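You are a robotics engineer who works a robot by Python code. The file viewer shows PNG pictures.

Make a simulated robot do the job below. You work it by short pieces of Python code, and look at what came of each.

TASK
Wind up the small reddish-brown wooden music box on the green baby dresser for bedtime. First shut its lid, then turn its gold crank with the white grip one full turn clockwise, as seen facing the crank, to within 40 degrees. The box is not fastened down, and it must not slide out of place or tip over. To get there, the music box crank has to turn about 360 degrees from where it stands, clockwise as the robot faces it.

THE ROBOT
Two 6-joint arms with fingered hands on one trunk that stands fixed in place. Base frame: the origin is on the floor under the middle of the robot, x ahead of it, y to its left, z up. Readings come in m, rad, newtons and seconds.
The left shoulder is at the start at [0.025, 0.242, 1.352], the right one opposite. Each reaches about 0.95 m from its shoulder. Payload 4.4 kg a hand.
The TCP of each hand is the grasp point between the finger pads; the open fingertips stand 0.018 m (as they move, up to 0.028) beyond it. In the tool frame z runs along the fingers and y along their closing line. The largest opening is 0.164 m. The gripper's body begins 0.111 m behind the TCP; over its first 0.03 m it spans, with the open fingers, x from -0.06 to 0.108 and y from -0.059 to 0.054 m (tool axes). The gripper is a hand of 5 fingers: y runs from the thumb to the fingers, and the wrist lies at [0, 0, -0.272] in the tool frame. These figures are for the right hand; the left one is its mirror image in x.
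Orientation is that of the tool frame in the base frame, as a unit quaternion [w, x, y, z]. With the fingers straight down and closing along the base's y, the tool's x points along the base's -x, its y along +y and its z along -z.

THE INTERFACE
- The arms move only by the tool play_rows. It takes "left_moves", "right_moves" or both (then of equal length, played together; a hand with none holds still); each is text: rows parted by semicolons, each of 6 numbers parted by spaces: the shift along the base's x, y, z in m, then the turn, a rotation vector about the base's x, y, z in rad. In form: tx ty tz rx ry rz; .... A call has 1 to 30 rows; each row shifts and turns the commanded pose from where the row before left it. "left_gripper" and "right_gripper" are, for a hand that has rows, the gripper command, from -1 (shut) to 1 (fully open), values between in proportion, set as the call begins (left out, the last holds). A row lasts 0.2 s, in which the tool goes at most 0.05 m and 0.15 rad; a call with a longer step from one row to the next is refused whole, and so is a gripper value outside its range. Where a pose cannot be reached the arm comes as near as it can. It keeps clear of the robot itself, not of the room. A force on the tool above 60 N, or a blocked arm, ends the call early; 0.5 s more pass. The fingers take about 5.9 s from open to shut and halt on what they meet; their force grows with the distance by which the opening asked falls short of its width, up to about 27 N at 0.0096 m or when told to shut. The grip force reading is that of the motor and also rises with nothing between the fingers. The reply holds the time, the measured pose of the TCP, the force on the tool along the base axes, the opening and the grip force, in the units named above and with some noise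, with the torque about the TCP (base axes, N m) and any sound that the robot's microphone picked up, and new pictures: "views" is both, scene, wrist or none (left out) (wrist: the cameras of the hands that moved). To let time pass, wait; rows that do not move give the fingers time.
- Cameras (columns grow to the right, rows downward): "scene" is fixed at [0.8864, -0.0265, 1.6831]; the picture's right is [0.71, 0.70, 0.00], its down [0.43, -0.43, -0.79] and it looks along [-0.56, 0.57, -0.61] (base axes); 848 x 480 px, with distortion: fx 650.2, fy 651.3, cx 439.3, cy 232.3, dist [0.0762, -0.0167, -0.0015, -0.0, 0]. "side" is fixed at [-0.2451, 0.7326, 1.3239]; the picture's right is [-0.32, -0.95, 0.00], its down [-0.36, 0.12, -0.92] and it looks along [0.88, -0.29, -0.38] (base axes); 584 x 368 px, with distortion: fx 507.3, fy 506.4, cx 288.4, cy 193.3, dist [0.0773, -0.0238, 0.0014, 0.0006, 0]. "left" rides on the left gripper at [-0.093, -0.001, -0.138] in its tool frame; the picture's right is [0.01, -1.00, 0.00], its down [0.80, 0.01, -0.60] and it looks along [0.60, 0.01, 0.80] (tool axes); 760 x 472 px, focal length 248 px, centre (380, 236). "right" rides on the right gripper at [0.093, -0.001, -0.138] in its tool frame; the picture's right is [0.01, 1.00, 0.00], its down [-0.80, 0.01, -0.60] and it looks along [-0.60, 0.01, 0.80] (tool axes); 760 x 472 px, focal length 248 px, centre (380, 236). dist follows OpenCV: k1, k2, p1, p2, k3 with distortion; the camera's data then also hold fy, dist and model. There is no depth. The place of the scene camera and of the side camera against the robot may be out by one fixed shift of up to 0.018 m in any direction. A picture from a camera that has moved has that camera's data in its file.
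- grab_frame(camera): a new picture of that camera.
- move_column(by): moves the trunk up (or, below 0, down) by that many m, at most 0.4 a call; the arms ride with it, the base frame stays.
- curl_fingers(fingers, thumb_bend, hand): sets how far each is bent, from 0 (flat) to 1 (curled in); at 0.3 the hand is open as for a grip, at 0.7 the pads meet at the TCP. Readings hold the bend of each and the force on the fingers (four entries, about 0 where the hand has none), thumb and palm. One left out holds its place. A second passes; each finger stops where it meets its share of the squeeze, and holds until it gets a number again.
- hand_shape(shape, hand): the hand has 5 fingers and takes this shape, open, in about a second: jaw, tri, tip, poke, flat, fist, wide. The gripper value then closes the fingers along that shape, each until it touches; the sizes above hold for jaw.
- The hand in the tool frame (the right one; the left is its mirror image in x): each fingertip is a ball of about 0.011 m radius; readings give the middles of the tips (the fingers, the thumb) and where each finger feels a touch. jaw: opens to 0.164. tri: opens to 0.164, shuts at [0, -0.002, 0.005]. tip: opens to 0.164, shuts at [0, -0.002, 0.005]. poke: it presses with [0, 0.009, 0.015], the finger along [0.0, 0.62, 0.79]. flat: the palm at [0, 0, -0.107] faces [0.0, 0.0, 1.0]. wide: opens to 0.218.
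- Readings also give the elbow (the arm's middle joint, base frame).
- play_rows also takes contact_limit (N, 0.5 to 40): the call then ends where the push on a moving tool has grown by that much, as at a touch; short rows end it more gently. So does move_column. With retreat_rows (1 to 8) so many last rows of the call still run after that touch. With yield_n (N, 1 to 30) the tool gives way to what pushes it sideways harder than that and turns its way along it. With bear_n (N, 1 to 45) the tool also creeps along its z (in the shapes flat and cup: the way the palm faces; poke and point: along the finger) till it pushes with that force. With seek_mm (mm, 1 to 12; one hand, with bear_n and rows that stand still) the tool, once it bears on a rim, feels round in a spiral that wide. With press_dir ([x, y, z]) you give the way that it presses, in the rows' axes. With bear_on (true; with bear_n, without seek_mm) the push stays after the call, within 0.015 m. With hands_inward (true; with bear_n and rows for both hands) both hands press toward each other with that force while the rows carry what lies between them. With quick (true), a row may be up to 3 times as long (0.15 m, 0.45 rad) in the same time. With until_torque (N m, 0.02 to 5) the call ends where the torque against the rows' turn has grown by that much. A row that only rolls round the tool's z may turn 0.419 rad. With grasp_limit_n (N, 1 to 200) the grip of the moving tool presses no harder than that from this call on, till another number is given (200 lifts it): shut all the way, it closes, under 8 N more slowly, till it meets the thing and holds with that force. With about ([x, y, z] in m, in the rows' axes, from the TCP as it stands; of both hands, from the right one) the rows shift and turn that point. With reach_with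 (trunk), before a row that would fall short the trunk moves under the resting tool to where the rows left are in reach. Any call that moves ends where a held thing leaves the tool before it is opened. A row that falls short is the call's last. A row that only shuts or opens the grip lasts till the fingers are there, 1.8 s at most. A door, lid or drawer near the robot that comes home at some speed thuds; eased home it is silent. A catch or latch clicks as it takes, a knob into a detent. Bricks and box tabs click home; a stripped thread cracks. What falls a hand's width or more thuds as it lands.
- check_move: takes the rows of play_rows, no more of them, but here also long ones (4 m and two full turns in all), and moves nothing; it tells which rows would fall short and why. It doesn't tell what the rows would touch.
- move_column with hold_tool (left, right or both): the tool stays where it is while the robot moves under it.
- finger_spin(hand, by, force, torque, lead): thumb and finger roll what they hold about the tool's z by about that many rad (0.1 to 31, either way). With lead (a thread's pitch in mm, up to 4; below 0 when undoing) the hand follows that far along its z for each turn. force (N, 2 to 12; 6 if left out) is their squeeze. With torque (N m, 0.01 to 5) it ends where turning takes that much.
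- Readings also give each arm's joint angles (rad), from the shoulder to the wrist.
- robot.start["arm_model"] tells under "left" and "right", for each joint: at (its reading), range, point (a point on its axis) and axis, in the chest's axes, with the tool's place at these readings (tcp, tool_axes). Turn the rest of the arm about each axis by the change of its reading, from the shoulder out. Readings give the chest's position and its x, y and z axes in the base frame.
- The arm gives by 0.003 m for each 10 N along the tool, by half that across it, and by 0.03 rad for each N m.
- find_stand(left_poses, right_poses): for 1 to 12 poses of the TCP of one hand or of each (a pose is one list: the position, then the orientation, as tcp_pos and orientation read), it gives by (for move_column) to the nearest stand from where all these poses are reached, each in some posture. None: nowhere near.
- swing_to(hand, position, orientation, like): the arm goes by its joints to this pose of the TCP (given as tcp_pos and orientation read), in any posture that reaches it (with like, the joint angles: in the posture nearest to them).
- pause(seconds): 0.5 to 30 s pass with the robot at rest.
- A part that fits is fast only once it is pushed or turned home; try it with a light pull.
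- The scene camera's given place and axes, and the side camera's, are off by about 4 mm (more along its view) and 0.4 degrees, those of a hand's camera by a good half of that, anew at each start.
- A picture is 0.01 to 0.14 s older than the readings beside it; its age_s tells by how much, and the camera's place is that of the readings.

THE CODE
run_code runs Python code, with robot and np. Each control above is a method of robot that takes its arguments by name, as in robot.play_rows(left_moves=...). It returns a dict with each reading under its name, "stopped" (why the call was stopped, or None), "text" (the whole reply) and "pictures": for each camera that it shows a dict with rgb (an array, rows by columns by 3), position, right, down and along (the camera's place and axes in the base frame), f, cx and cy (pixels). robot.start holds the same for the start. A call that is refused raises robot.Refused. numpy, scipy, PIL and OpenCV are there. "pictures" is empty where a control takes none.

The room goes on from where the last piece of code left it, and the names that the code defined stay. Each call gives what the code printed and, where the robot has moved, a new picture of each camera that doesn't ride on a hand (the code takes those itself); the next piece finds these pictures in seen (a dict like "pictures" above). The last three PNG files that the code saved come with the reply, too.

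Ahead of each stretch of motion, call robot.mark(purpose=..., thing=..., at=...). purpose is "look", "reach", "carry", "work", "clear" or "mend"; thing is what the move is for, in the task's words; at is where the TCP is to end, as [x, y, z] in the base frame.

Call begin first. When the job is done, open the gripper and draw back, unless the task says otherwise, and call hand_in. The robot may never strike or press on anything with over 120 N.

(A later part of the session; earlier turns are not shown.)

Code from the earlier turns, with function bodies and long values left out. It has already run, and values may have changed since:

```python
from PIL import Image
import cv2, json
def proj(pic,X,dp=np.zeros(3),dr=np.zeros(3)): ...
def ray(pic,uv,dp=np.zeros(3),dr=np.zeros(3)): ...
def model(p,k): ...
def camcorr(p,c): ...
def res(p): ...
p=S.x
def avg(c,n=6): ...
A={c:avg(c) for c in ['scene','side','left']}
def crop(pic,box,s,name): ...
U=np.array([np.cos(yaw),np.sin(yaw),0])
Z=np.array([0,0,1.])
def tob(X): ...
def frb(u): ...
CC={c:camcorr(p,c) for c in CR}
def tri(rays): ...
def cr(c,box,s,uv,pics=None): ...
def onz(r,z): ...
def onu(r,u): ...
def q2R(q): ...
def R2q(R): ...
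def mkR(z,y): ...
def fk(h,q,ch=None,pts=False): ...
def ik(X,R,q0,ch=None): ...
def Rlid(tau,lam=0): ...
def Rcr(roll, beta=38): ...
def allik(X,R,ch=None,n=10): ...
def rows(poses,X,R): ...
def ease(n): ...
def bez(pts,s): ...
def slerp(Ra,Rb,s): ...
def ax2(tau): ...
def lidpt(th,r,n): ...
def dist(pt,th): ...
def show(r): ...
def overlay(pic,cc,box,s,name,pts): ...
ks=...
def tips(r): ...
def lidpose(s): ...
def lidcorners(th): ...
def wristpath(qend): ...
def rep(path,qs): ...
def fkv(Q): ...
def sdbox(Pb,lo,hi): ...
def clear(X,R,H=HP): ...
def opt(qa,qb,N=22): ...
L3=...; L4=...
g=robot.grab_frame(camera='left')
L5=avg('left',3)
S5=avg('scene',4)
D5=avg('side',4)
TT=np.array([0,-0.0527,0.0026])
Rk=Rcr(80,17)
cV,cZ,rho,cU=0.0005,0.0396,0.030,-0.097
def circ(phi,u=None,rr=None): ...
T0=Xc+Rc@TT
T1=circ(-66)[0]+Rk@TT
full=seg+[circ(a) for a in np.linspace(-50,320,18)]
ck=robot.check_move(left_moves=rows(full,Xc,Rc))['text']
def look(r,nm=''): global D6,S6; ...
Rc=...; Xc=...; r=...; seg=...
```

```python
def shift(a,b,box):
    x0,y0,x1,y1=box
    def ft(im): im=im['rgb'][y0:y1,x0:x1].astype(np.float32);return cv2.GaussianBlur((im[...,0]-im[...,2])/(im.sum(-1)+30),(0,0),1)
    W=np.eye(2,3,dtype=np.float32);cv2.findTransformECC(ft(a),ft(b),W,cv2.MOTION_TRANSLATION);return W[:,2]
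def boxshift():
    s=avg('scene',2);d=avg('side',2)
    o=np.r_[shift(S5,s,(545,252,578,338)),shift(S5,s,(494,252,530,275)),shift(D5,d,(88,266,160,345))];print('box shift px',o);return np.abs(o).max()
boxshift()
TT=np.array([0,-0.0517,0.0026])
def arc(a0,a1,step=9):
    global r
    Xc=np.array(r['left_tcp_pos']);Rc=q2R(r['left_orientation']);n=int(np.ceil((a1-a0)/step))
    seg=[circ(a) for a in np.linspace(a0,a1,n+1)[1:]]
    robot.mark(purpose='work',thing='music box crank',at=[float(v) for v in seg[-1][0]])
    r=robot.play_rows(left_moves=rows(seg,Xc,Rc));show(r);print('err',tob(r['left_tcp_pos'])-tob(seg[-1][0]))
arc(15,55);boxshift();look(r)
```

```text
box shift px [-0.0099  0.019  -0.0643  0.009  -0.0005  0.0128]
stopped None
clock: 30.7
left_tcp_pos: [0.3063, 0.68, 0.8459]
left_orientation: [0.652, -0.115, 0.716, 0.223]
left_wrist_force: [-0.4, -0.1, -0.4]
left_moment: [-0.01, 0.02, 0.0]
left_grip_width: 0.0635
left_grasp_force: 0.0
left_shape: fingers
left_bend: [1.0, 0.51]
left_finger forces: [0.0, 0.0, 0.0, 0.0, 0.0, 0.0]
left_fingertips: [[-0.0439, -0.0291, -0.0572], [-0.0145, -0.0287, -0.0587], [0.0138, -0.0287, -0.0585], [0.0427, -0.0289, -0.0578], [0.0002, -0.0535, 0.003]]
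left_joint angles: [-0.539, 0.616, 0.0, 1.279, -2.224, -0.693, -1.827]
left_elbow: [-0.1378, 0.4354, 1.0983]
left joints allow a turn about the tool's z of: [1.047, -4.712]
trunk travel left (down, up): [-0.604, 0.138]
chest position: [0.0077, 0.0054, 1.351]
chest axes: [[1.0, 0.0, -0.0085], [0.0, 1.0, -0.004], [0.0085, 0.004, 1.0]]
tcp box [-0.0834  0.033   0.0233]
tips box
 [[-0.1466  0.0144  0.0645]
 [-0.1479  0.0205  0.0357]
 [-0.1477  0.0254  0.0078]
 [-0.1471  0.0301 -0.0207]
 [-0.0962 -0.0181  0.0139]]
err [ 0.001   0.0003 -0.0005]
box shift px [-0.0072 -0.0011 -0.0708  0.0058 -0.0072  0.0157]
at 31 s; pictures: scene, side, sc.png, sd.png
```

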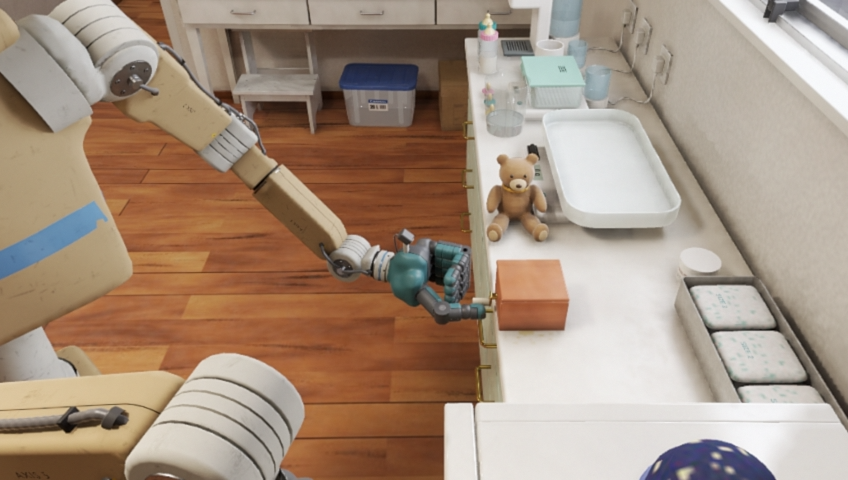

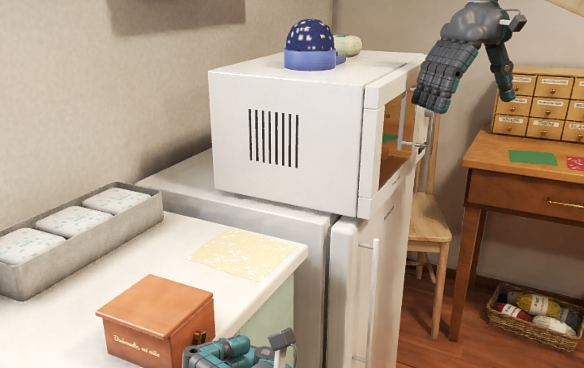

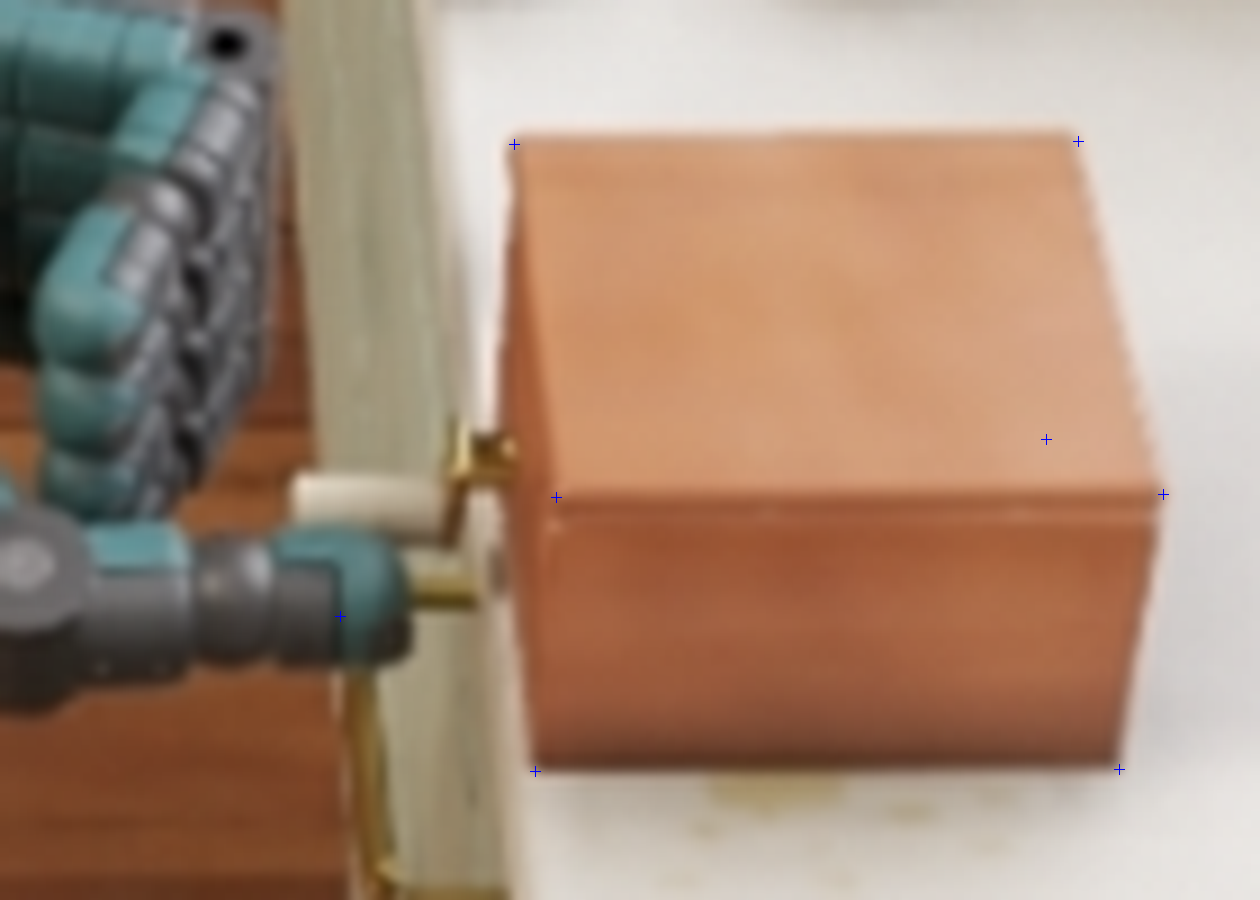

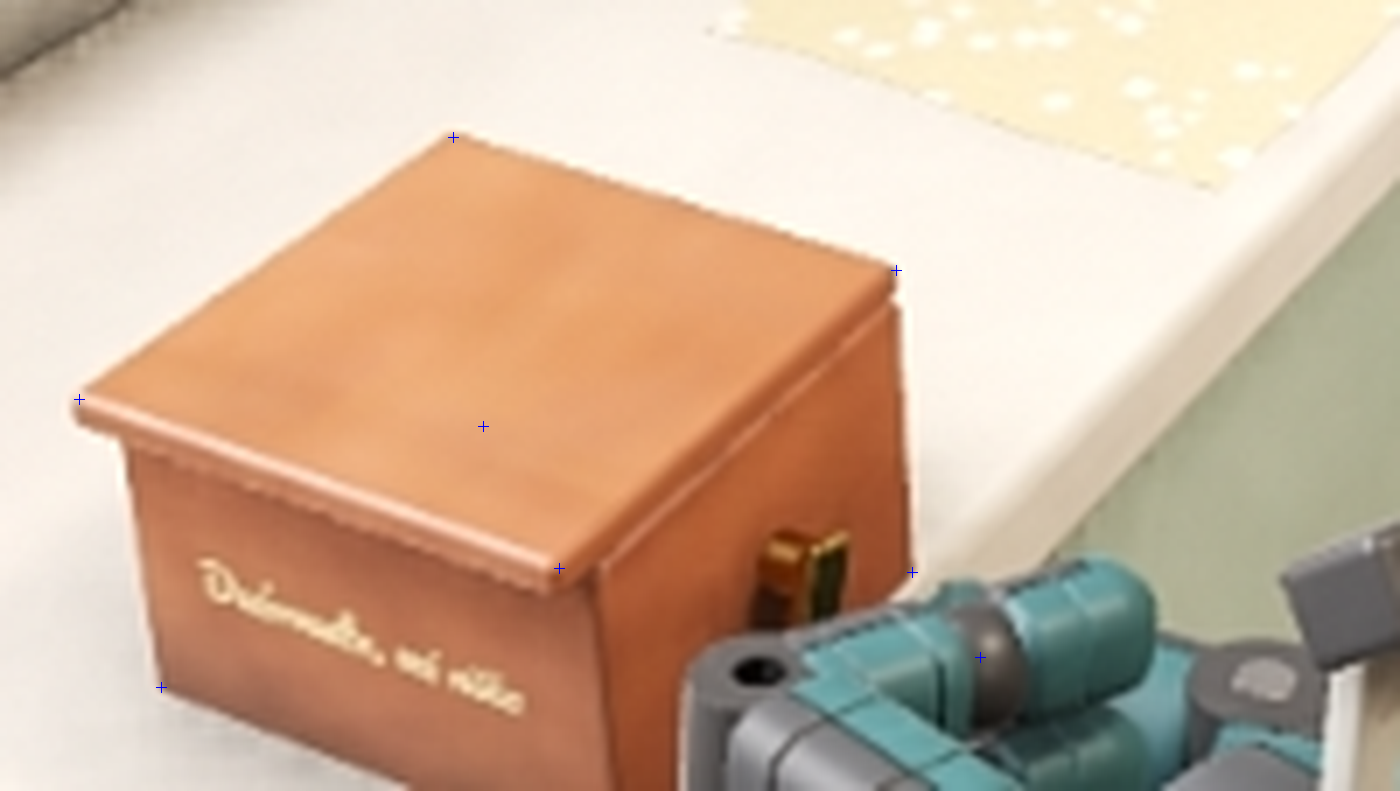

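```python
arc(55,135,10);boxshift();look(r)
```

```text
stopped None
clock: 32.9
left_tcp_pos: [0.2789, 0.7065, 0.8481]
left_orientation: [0.652, -0.121, 0.715, 0.224]
left_wrist_force: [0.3, 0.4, -0.9]
left_moment: [0.05, 0.03, 0.04]
left_grip_width: 0.0629
left_grasp_force: 0.7
left_shape: fingers
left_bend: [1.0, 0.51]
left_finger forces: [0.0, 0.0, 0.0, 0.0, 0.8, 0.0]
left_fingertips: [[-0.0439, -0.0291, -0.0572], [-0.0145, -0.0287, -0.0587], [0.0138, -0.0287, -0.0585], [0.0427, -0.0289, -0.0578], [0.0, -0.0516, 0.0028]]
left_touch: [-, -, -, -, [-0.013, -0.0509, 0.0002]]
left_joint angles: [-0.569, 0.66, 0.0, 1.23, -2.238, -0.737, -1.733]
left_elbow: [-0.1445, 0.4463, 1.1102]
left joints allow a turn about the tool's z of: [1.222, -4.712]
trunk travel left (down, up): [-0.604, 0.138]
chest position: [0.0077, 0.0057, 1.351]
chest axes: [[1.0, 0.0, -0.0085], [0.0, 1.0, -0.0042], [0.0085, 0.0042, 1.0]]
tcp box [-0.0841  0.0712  0.0255]
tips box
 [[-0.1471  0.0522  0.0669]
 [-0.1485  0.058   0.0381]
 [-0.1484  0.0628  0.0102]
 [-0.1478  0.0673 -0.0184]
 [-0.0961  0.0216  0.0169]]
err [ 0.0003  0.     -0.0016]
box shift px [-0.0091 -0.0309 -0.0755 -0.0019 -0.0153  0.0051]
at 33 s; pictures: scene, side, sc.png, sd.png
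```

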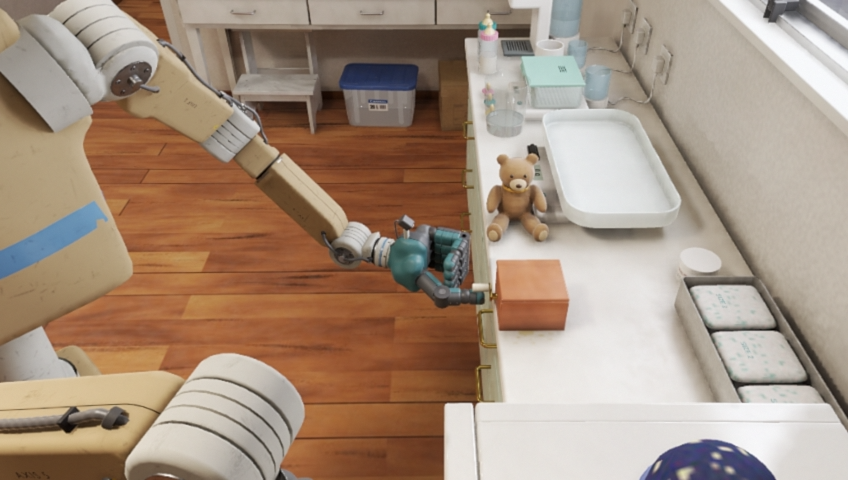

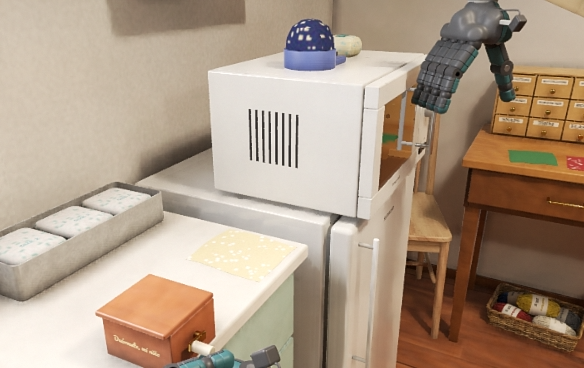

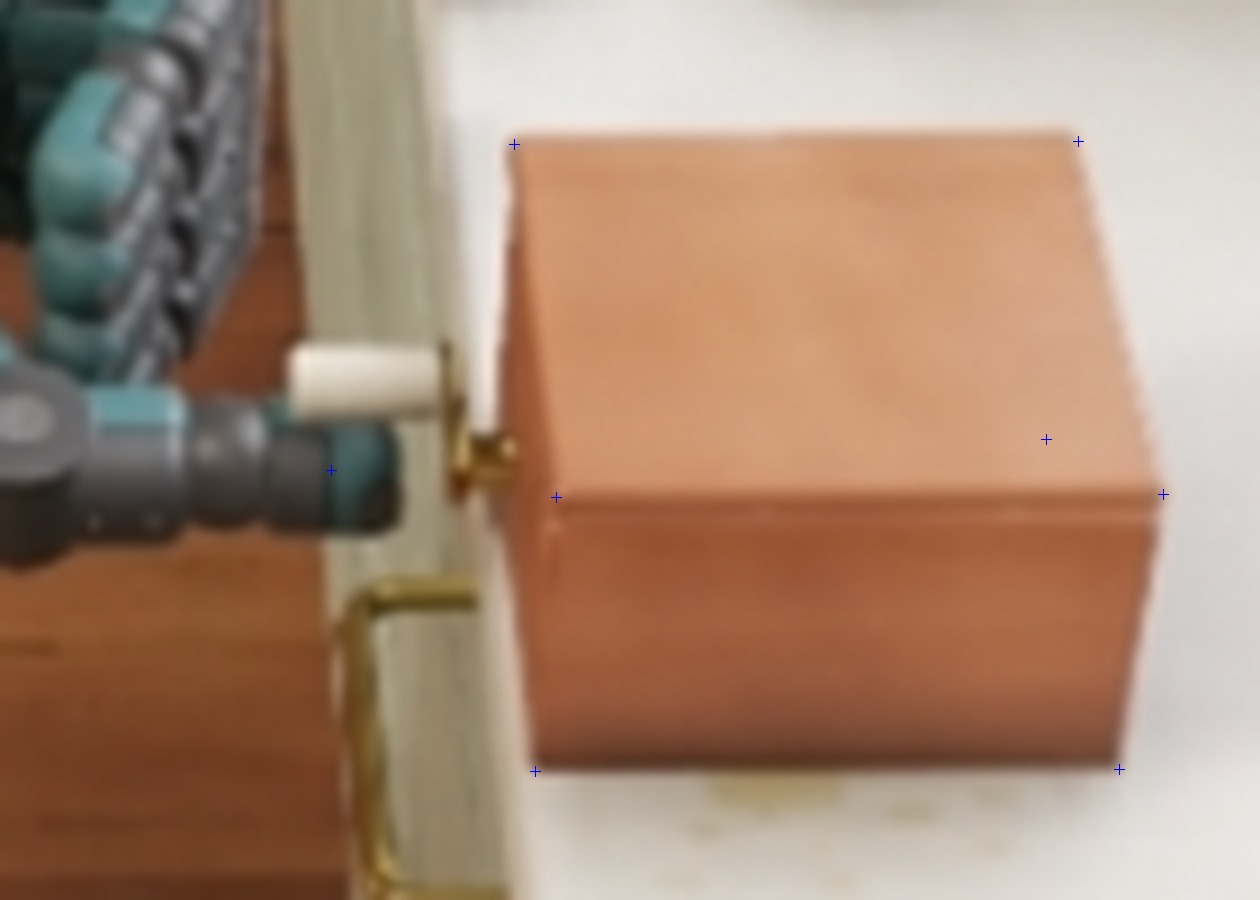

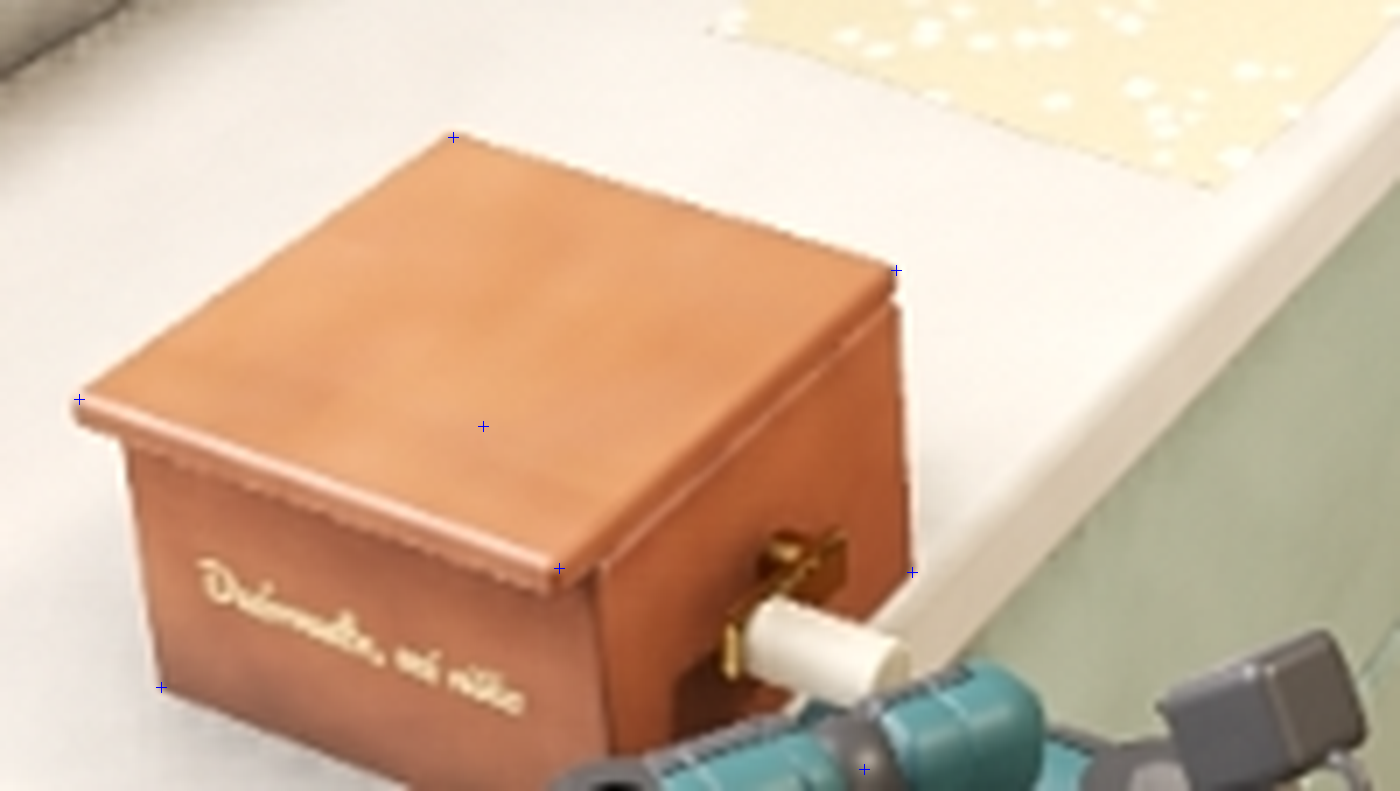

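```python
Xg,e=tri([cr('scene',(440,245),9,(440,380)),cr('side',(85,255),7,(768,632))]);g=tob(Xg);print('grip',g,e,'angle',np.degrees(np.arctan2(cZ-g[2],cV-g[1]))%360)
if abs(np.hypot(g[1]-cV,g[2]-cZ)-0.022)<0.003:
    arc(135,205,10)
    if boxshift()<0.7 and r['stopped'] is None:
        arc(205,316,10);boxshift()
    look(r)
```

```text
grip [-0.075   0.0216  0.0418] [0.0005, 0.0005] angle 185.84686423887752
stopped None
clock: 34.6
left_tcp_pos: [0.2742, 0.7109, 0.8846]
left_orientation: [0.653, -0.116, 0.714, 0.223]
left_wrist_force: [-0.1, 1.1, 0.6]
left_moment: [-0.02, -0.01, -0.02]
left_grip_width: 0.0614
left_grasp_force: 0.0
left_shape: fingers
left_bend: [1.0, 0.51]
left_finger forces: [0.0, 0.0, 0.1, 0.0, 0.7, 0.1]
left_fingertips: [[-0.0439, -0.0291, -0.0572], [-0.0145, -0.0287, -0.0587], [0.0138, -0.0287, -0.0585], [0.0427, -0.0289, -0.0578], [0.0002, -0.051, 0.002]]
left_touch: [-, -, -, -, [-0.0042, -0.0649, -0.0011]]
left_joint angles: [-0.653, 0.731, 0.0, 1.363, -2.115, -0.717, -1.806]
left_elbow: [-0.1651, 0.4637, 1.1371]
left joints allow a turn about the tool's z of: [1.222, -4.712]
trunk travel left (down, up): [-0.604, 0.138]
chest position: [0.0056, 0.007, 1.3521]
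chest axes: [[1.0, 0.0, -0.0081], [0.0, 1.0, -0.0043], [0.0081, 0.0043, 1.0]]
tcp box [-0.0843  0.0776  0.062 ]
tips box
 [[-0.1477  0.059   0.103 ]
 [-0.1489  0.0649  0.0742]
 [-0.1486  0.0698  0.0463]
 [-0.1479  0.0744  0.0178]
 [-0.0973  0.029   0.0532]]
err [0.     0.0005 0.001 ]
box shift px [-0.0277 -0.0026 -0.1385 -0.0316 -0.0495 -0.0295]
stopped None
clock: 37.4
left_tcp_pos: [0.3082, 0.675, 0.8922]
left_orientation: [0.654, -0.117, 0.713, 0.222]
left_wrist_force: [0.8, 0.4, 1.2]
left_moment: [-0.01, -0.03, -0.01]
left_grip_width: 0.0614
left_grasp_force: 0.3
left_shape: fingers
left_bend: [1.0, 0.51]
left_finger forces: [0.0, 0.0, 0.0, 0.0, 0.8, 0.0]
left_fingertips: [[-0.0439, -0.0291, -0.0572], [-0.0145, -0.0287, -0.0587], [0.0138, -0.0287, -0.0585], [0.0427, -0.0289, -0.0578], [0.0002, -0.051, 0.002]]
left_touch: [-, -, -, -, [0.013, -0.0569, -0.0033]]
left_joint angles: [-0.634, 0.689, 0.0, 1.48, -2.014, -0.654, -1.99]
left_elbow: [-0.1632, 0.4506, 1.1274]
left joints allow a turn about the tool's z of: [1.047, -4.887]
trunk travel left (down, up): [-0.604, 0.138]
chest position: [0.0059, 0.0065, 1.3521]
chest axes: [[1.0, 0.0, -0.0084], [0.0, 1.0, -0.0039], [0.0084, 0.0039, 1.0]]
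tcp box [-0.0855  0.0282  0.0696]
tips box
 [[-0.1489  0.0098  0.1106]
 [-0.1501  0.0156  0.0818]
 [-0.1498  0.0203  0.0539]
 [-0.1491  0.0248  0.0254]
 [-0.0985 -0.0204  0.0609]]
err [-0.0012 -0.0002  0.0004]
box shift px [-0.0102 -0.0066 -0.1365  0.0067 -0.0133  0.0091]
at 37 s; pictures: scene, side, sc.png, sd.png
```

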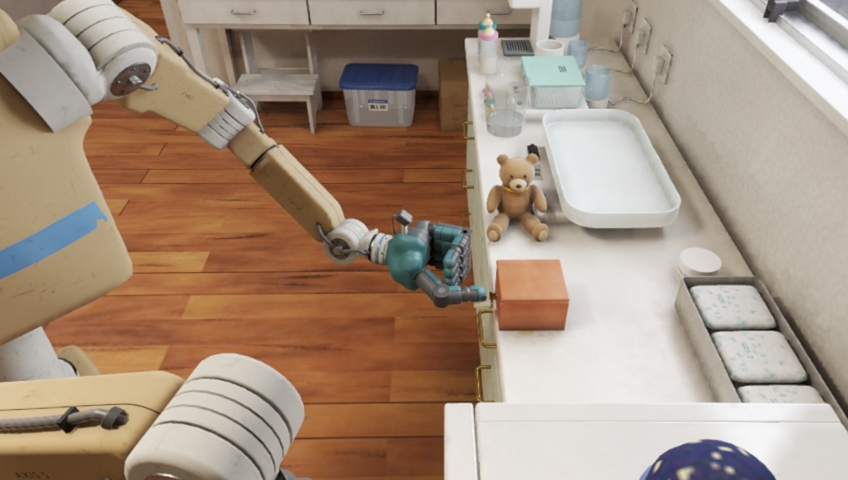

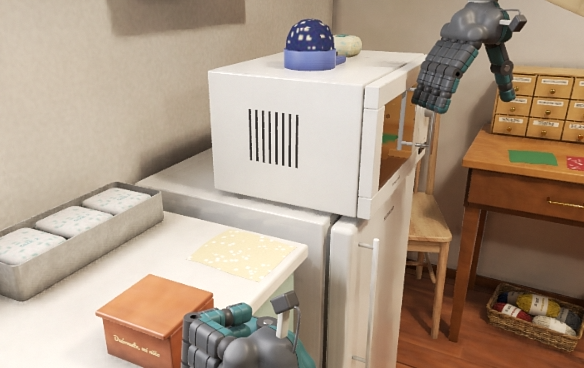

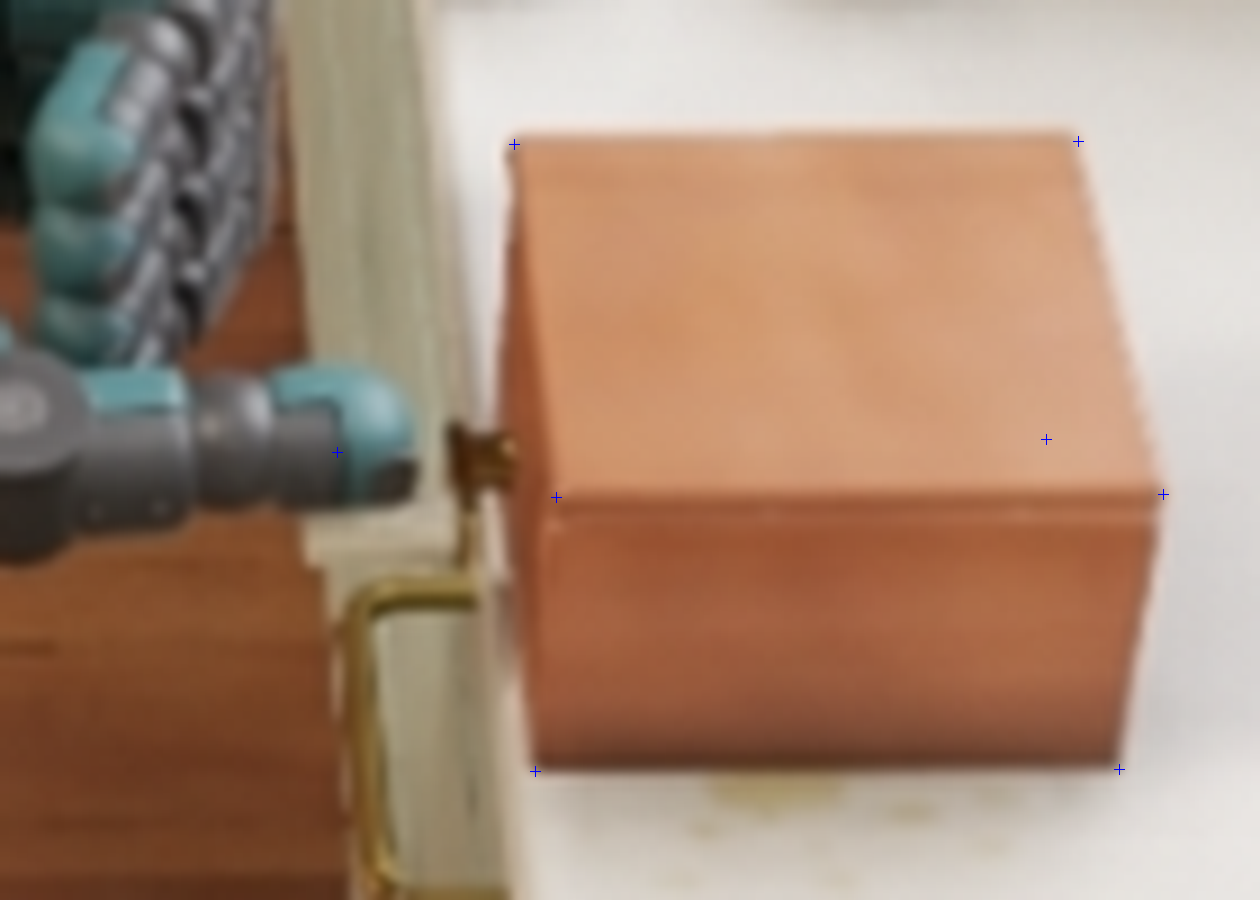

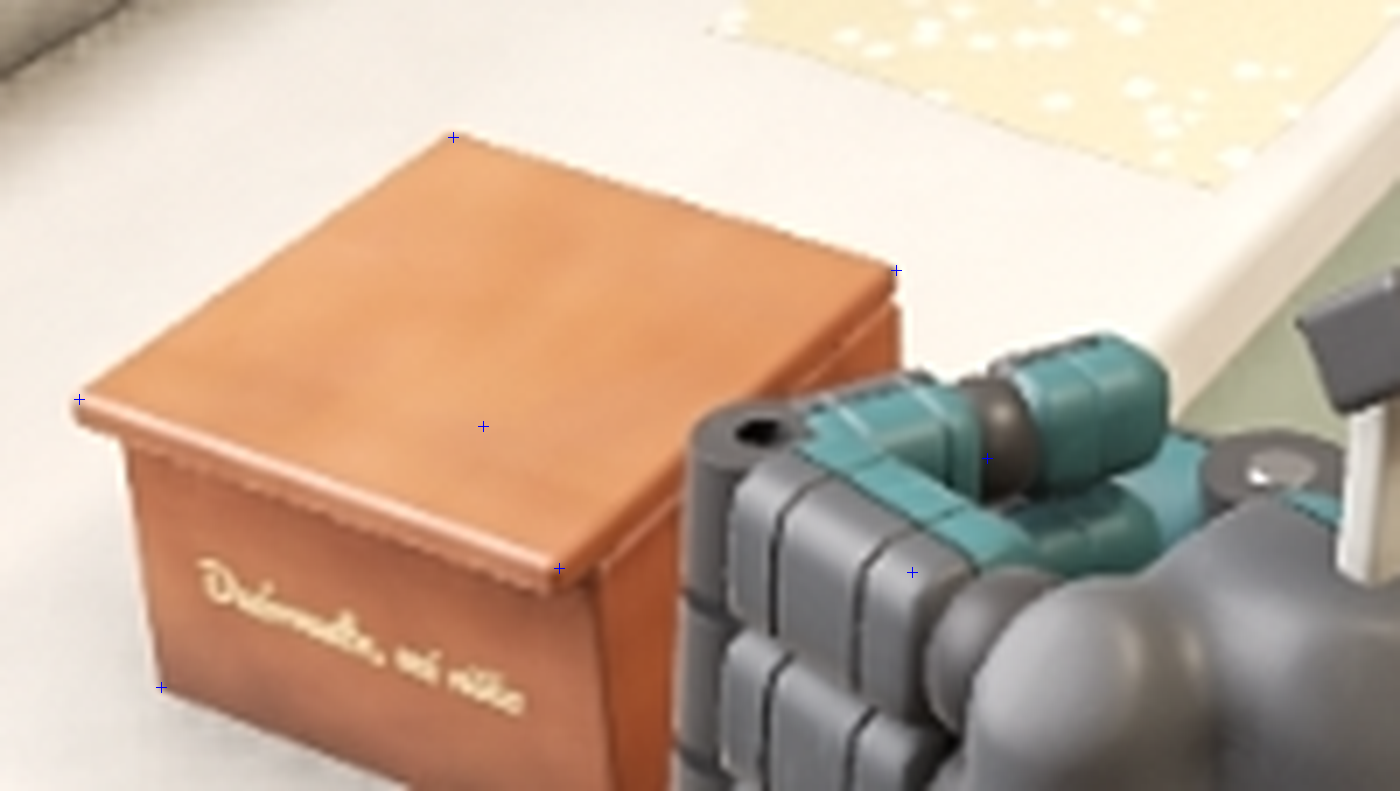

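```python
Xc=np.array(r['left_tcp_pos']);Rc=q2R(r['left_orientation'])
Xe=Xc-0.15*U+0.02*Z
n=20;t=np.arange(1,n+1)/n
seg=[(bez([Xc,Xc+0.025*Z-0.005*U,Xc-0.08*U+0.02*Z,Xe],s),Rk) for s in 1-(1-t)**2.2]
mv=rows(seg,Xc,Rc);ck=robot.check_move(left_moves=mv)['text'];print(ck)
if 'every row is in reach' in ck:
    robot.mark(purpose='clear',thing='music box crank',at=[float(v) for v in Xe])
    r=robot.play_rows(left_moves=mv,left_gripper=1,views='wrist');show(r);boxshift()
    S7=avg('scene',4);D7=avg('side',4);L7=avg('left',3)
    a=np.hstack([np.array(crop(x,(465,280,515,325),14,'t.png')) for x in (A['scene'],S7)])
    b=np.hstack([np.array(crop(x,(186,312,236,357),14,'t.png')) for x in (A['side'],D7)])
    Image.fromarray(np.vstack([a,b])).save('t.png');crop(L7,(0,0,760,472),2,'l.png')
```

```text
every row is in reach
left fingertips at the last pose, as now bent (base frame): [[0.169, 0.512, 0.953], [0.166, 0.515, 0.925], [0.162, 0.519, 0.897], [0.159, 0.522, 0.869], [0.226, 0.527, 0.904]]
stopped None
clock: 41.6
left_tcp_pos: [0.2017, 0.569, 0.9125]
left_orientation: [0.651, -0.117, 0.717, 0.22]
left_wrist_force: [-0.1, 0.2, 0.4]
left_moment: [-0.02, 0.02, -0.01]
left_grip_width: 0.0001
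left_grasp_force: 0.1
left_shape: poke
left_bend: [0.77, 0.7]
left_finger forces: [0.0, 0.1, 0.0, 0.0, 0.0, 0.0]
left_fingertips: [[-0.0434, 0.0093, -0.032], [-0.0137, 0.0087, -0.0325], [0.0141, 0.0086, -0.0322], [0.0427, 0.0093, -0.0323], [0.0006, -0.0001, 0.004]]
left_joint angles: [-0.948, 0.501, 0.0, 1.78, -2.154, -0.714, -2.051]
left_elbow: [-0.2603, 0.3745, 1.1653]
left joints allow a turn about the tool's z of: [0.873, -5.061]
trunk travel left (down, up): [-0.604, 0.138]
chest position: [0.0059, 0.0036, 1.3515]
chest axes: [[1.0, 0.0, -0.0075], [0.0, 1.0, -0.0033], [0.0075, 0.0033, 1.0]]
tcp box [-0.2358  0.0281  0.0899]
tips box
 [[-0.2634  0.0386  0.1359]
 [-0.2642  0.0433  0.1066]
 [-0.2641  0.0479  0.0792]
 [-0.2641  0.0536  0.0511]
 [-0.232   0.0269  0.089 ]]
box shift px [ 0.0127 -0.0162 -0.0171 -0.0009  0.0049  0.0018]
at 42 s; pictures: scene, side, t.png, l.png
```

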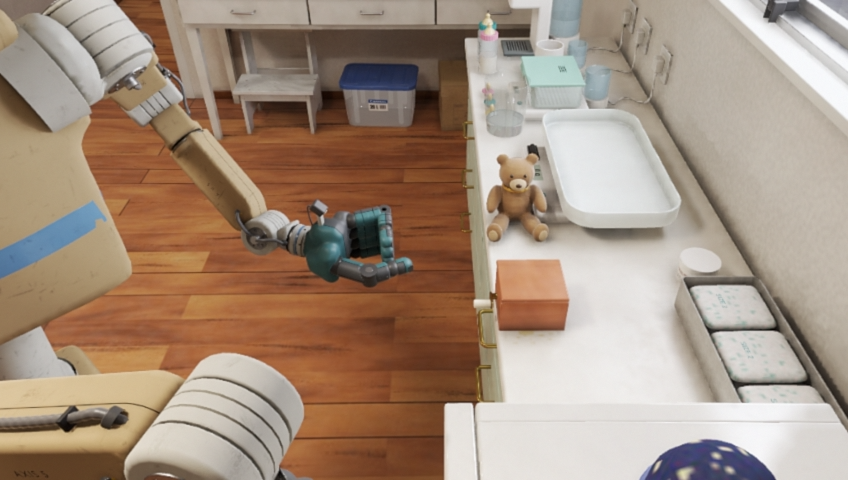

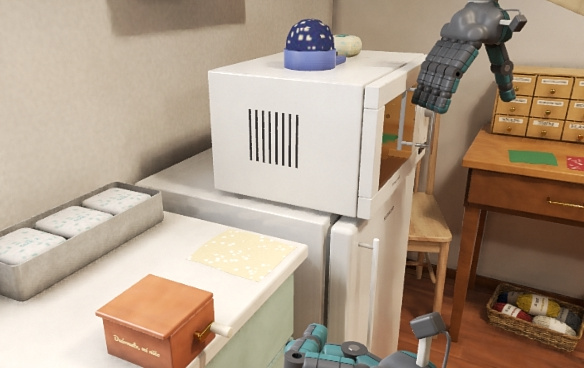

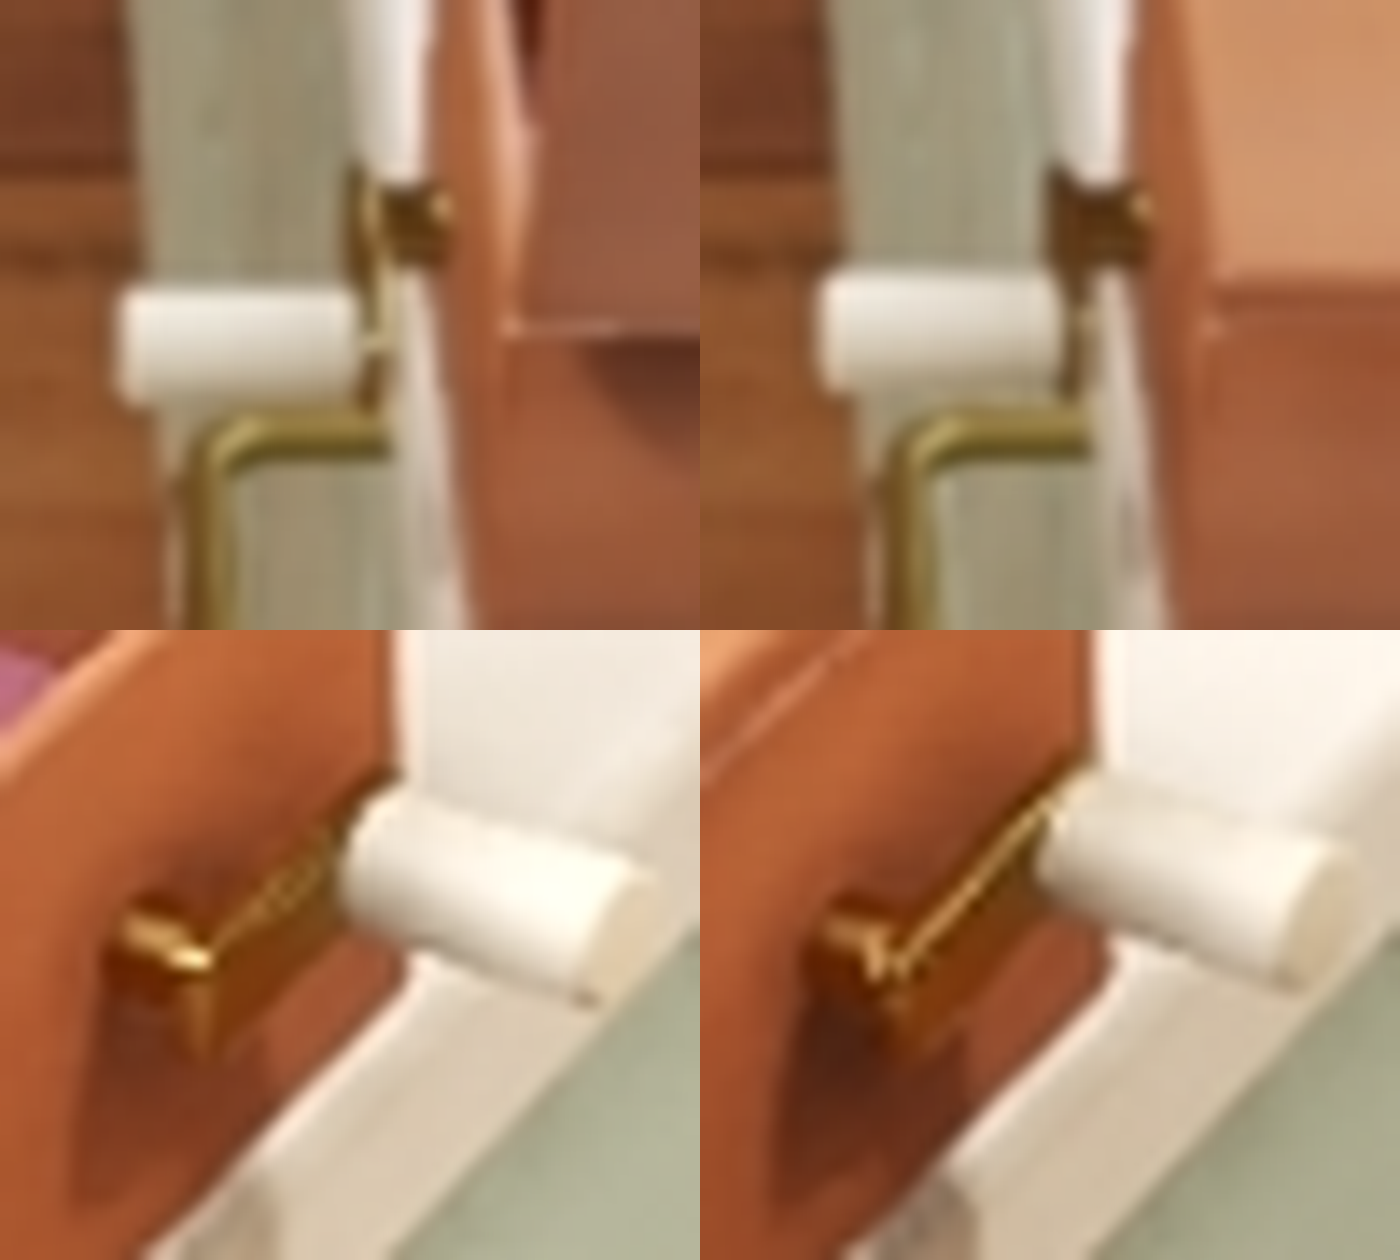

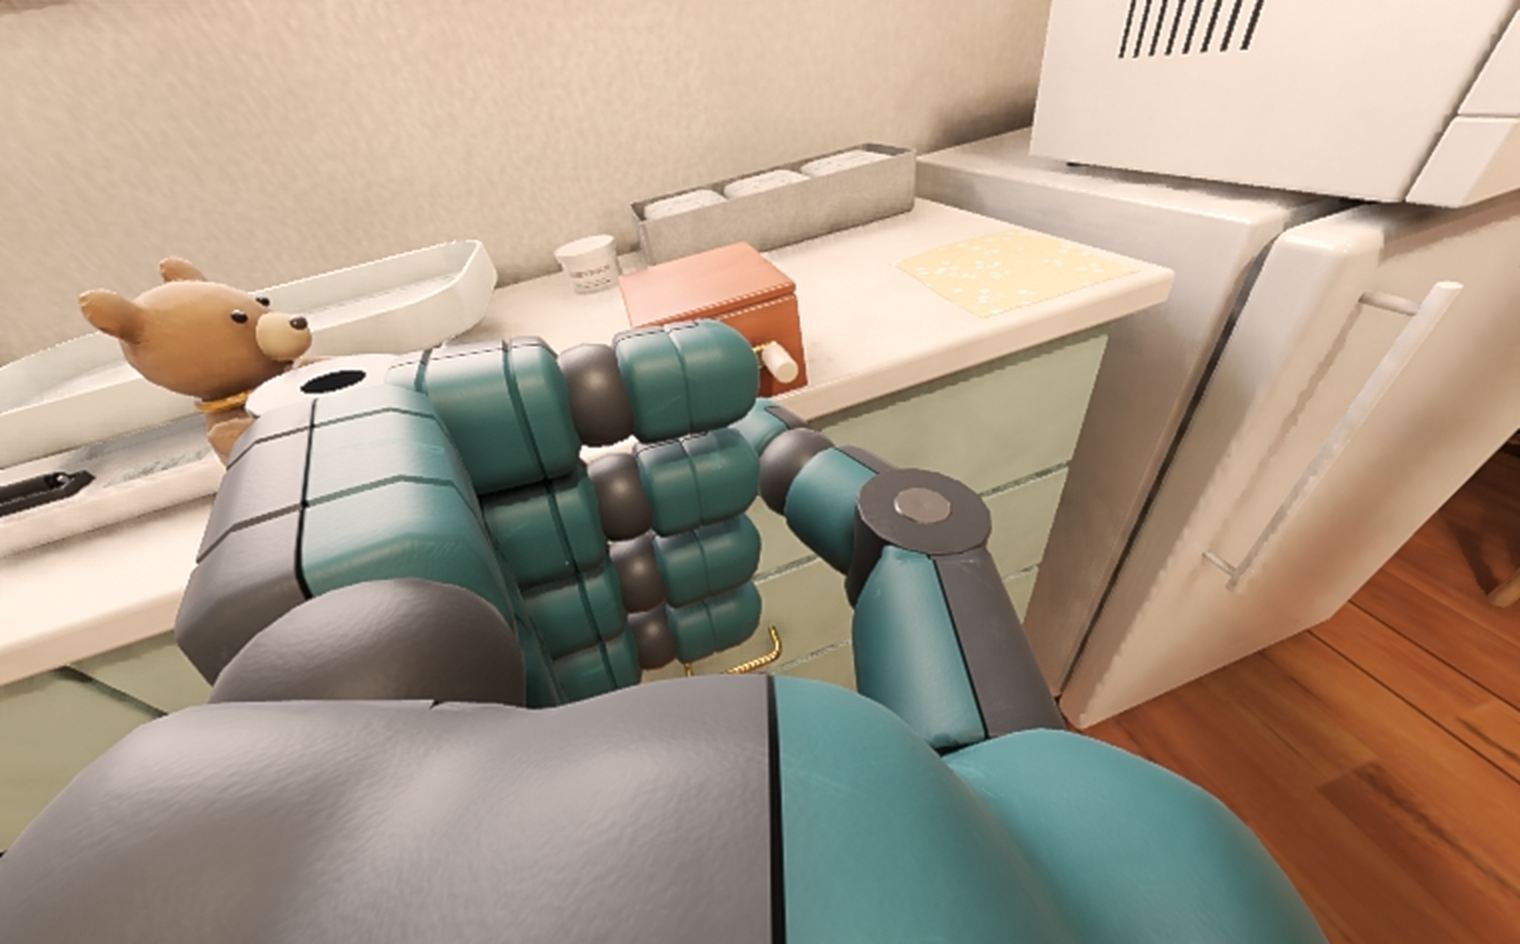

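```python
robot.mark(purpose='clear',thing='music box crank',at=[float(v) for v in r['left_tcp_pos']])
r=robot.hand_shape(shape='jaw',hand='left');print(r['left_grip_width'],r['left_bend'])
if r['left_grip_width']<0.15: r=robot.pause(seconds=4)
show(r);boxshift()
S8=avg('scene',4);D8=avg('side',4)
a=np.hstack([np.array(crop(x,(465,280,515,325),14,'t.png')) for x in (S7,S8)])
b=np.hstack([np.array(crop(x,(186,312,236,357),14,'t.png')) for x in (D7,D8)])
Image.fromarray(np.vstack([a,b])).save('t.png');crop(avg('left',3),(280,100,440,240),7,'l.png')
def ang(s,d):
    g=tob(tri([cr('scene',(465,280),14,s),cr('side',(186,312),14,d)])[0]);return np.degrees(np.arctan2(cZ-g[2],-g[1]))
print('turn',360+ang((122,331),(622,288))-ang((122,347),(619,308)))
```

```text
0.1601 [0.34, 0.3]
stopped None
clock: 42.5
left_tcp_pos: [0.2013, 0.5694, 0.9117]
left_orientation: [0.649, -0.116, 0.718, 0.222]
left_wrist_force: [-0.4, 0.7, 0.3]
left_moment: [0.0, -0.03, 0.01]
left_grip_width: 0.1601
left_grasp_force: 0.1
left_shape: jaw
left_bend: [0.34, 0.3]
left_finger forces: [0.0, 0.1, 0.1, 0.1, 0.1, 0.0]
left_fingertips: [[-0.0428, 0.0857, 0.0073], [-0.0139, 0.0859, 0.0072], [0.014, 0.0862, 0.0082], [0.0432, 0.0859, 0.008], [-0.0004, -0.0857, 0.0075]]
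left_joint angles: [-0.948, 0.501, 0.0, 1.78, -2.152, -0.71, -2.059]
left_elbow: [-0.2603, 0.3745, 1.1653]
trunk travel left (down, up): [-0.604, 0.138]
chest position: [0.0059, 0.0036, 1.3515]
chest axes: [[1.0, 0.0, -0.0075], [0.0, 1.0, -0.0033], [0.0075, 0.0033, 1.0]]
tcp box [-0.2358  0.0286  0.0891]
tips box
 [[-0.2034  0.0996  0.1452]
 [-0.2036  0.1049  0.1168]
 [-0.2027  0.1099  0.0893]
 [-0.2032  0.1149  0.0605]
 [-0.2538 -0.0542  0.0746]]
box shift px [-0.0029 -0.0077 -0.0144 -0.0022 -0.0093 -0.0025]
turn 353.0434390765044
at 43 s; pictures: scene, side, t.png, l.png
```

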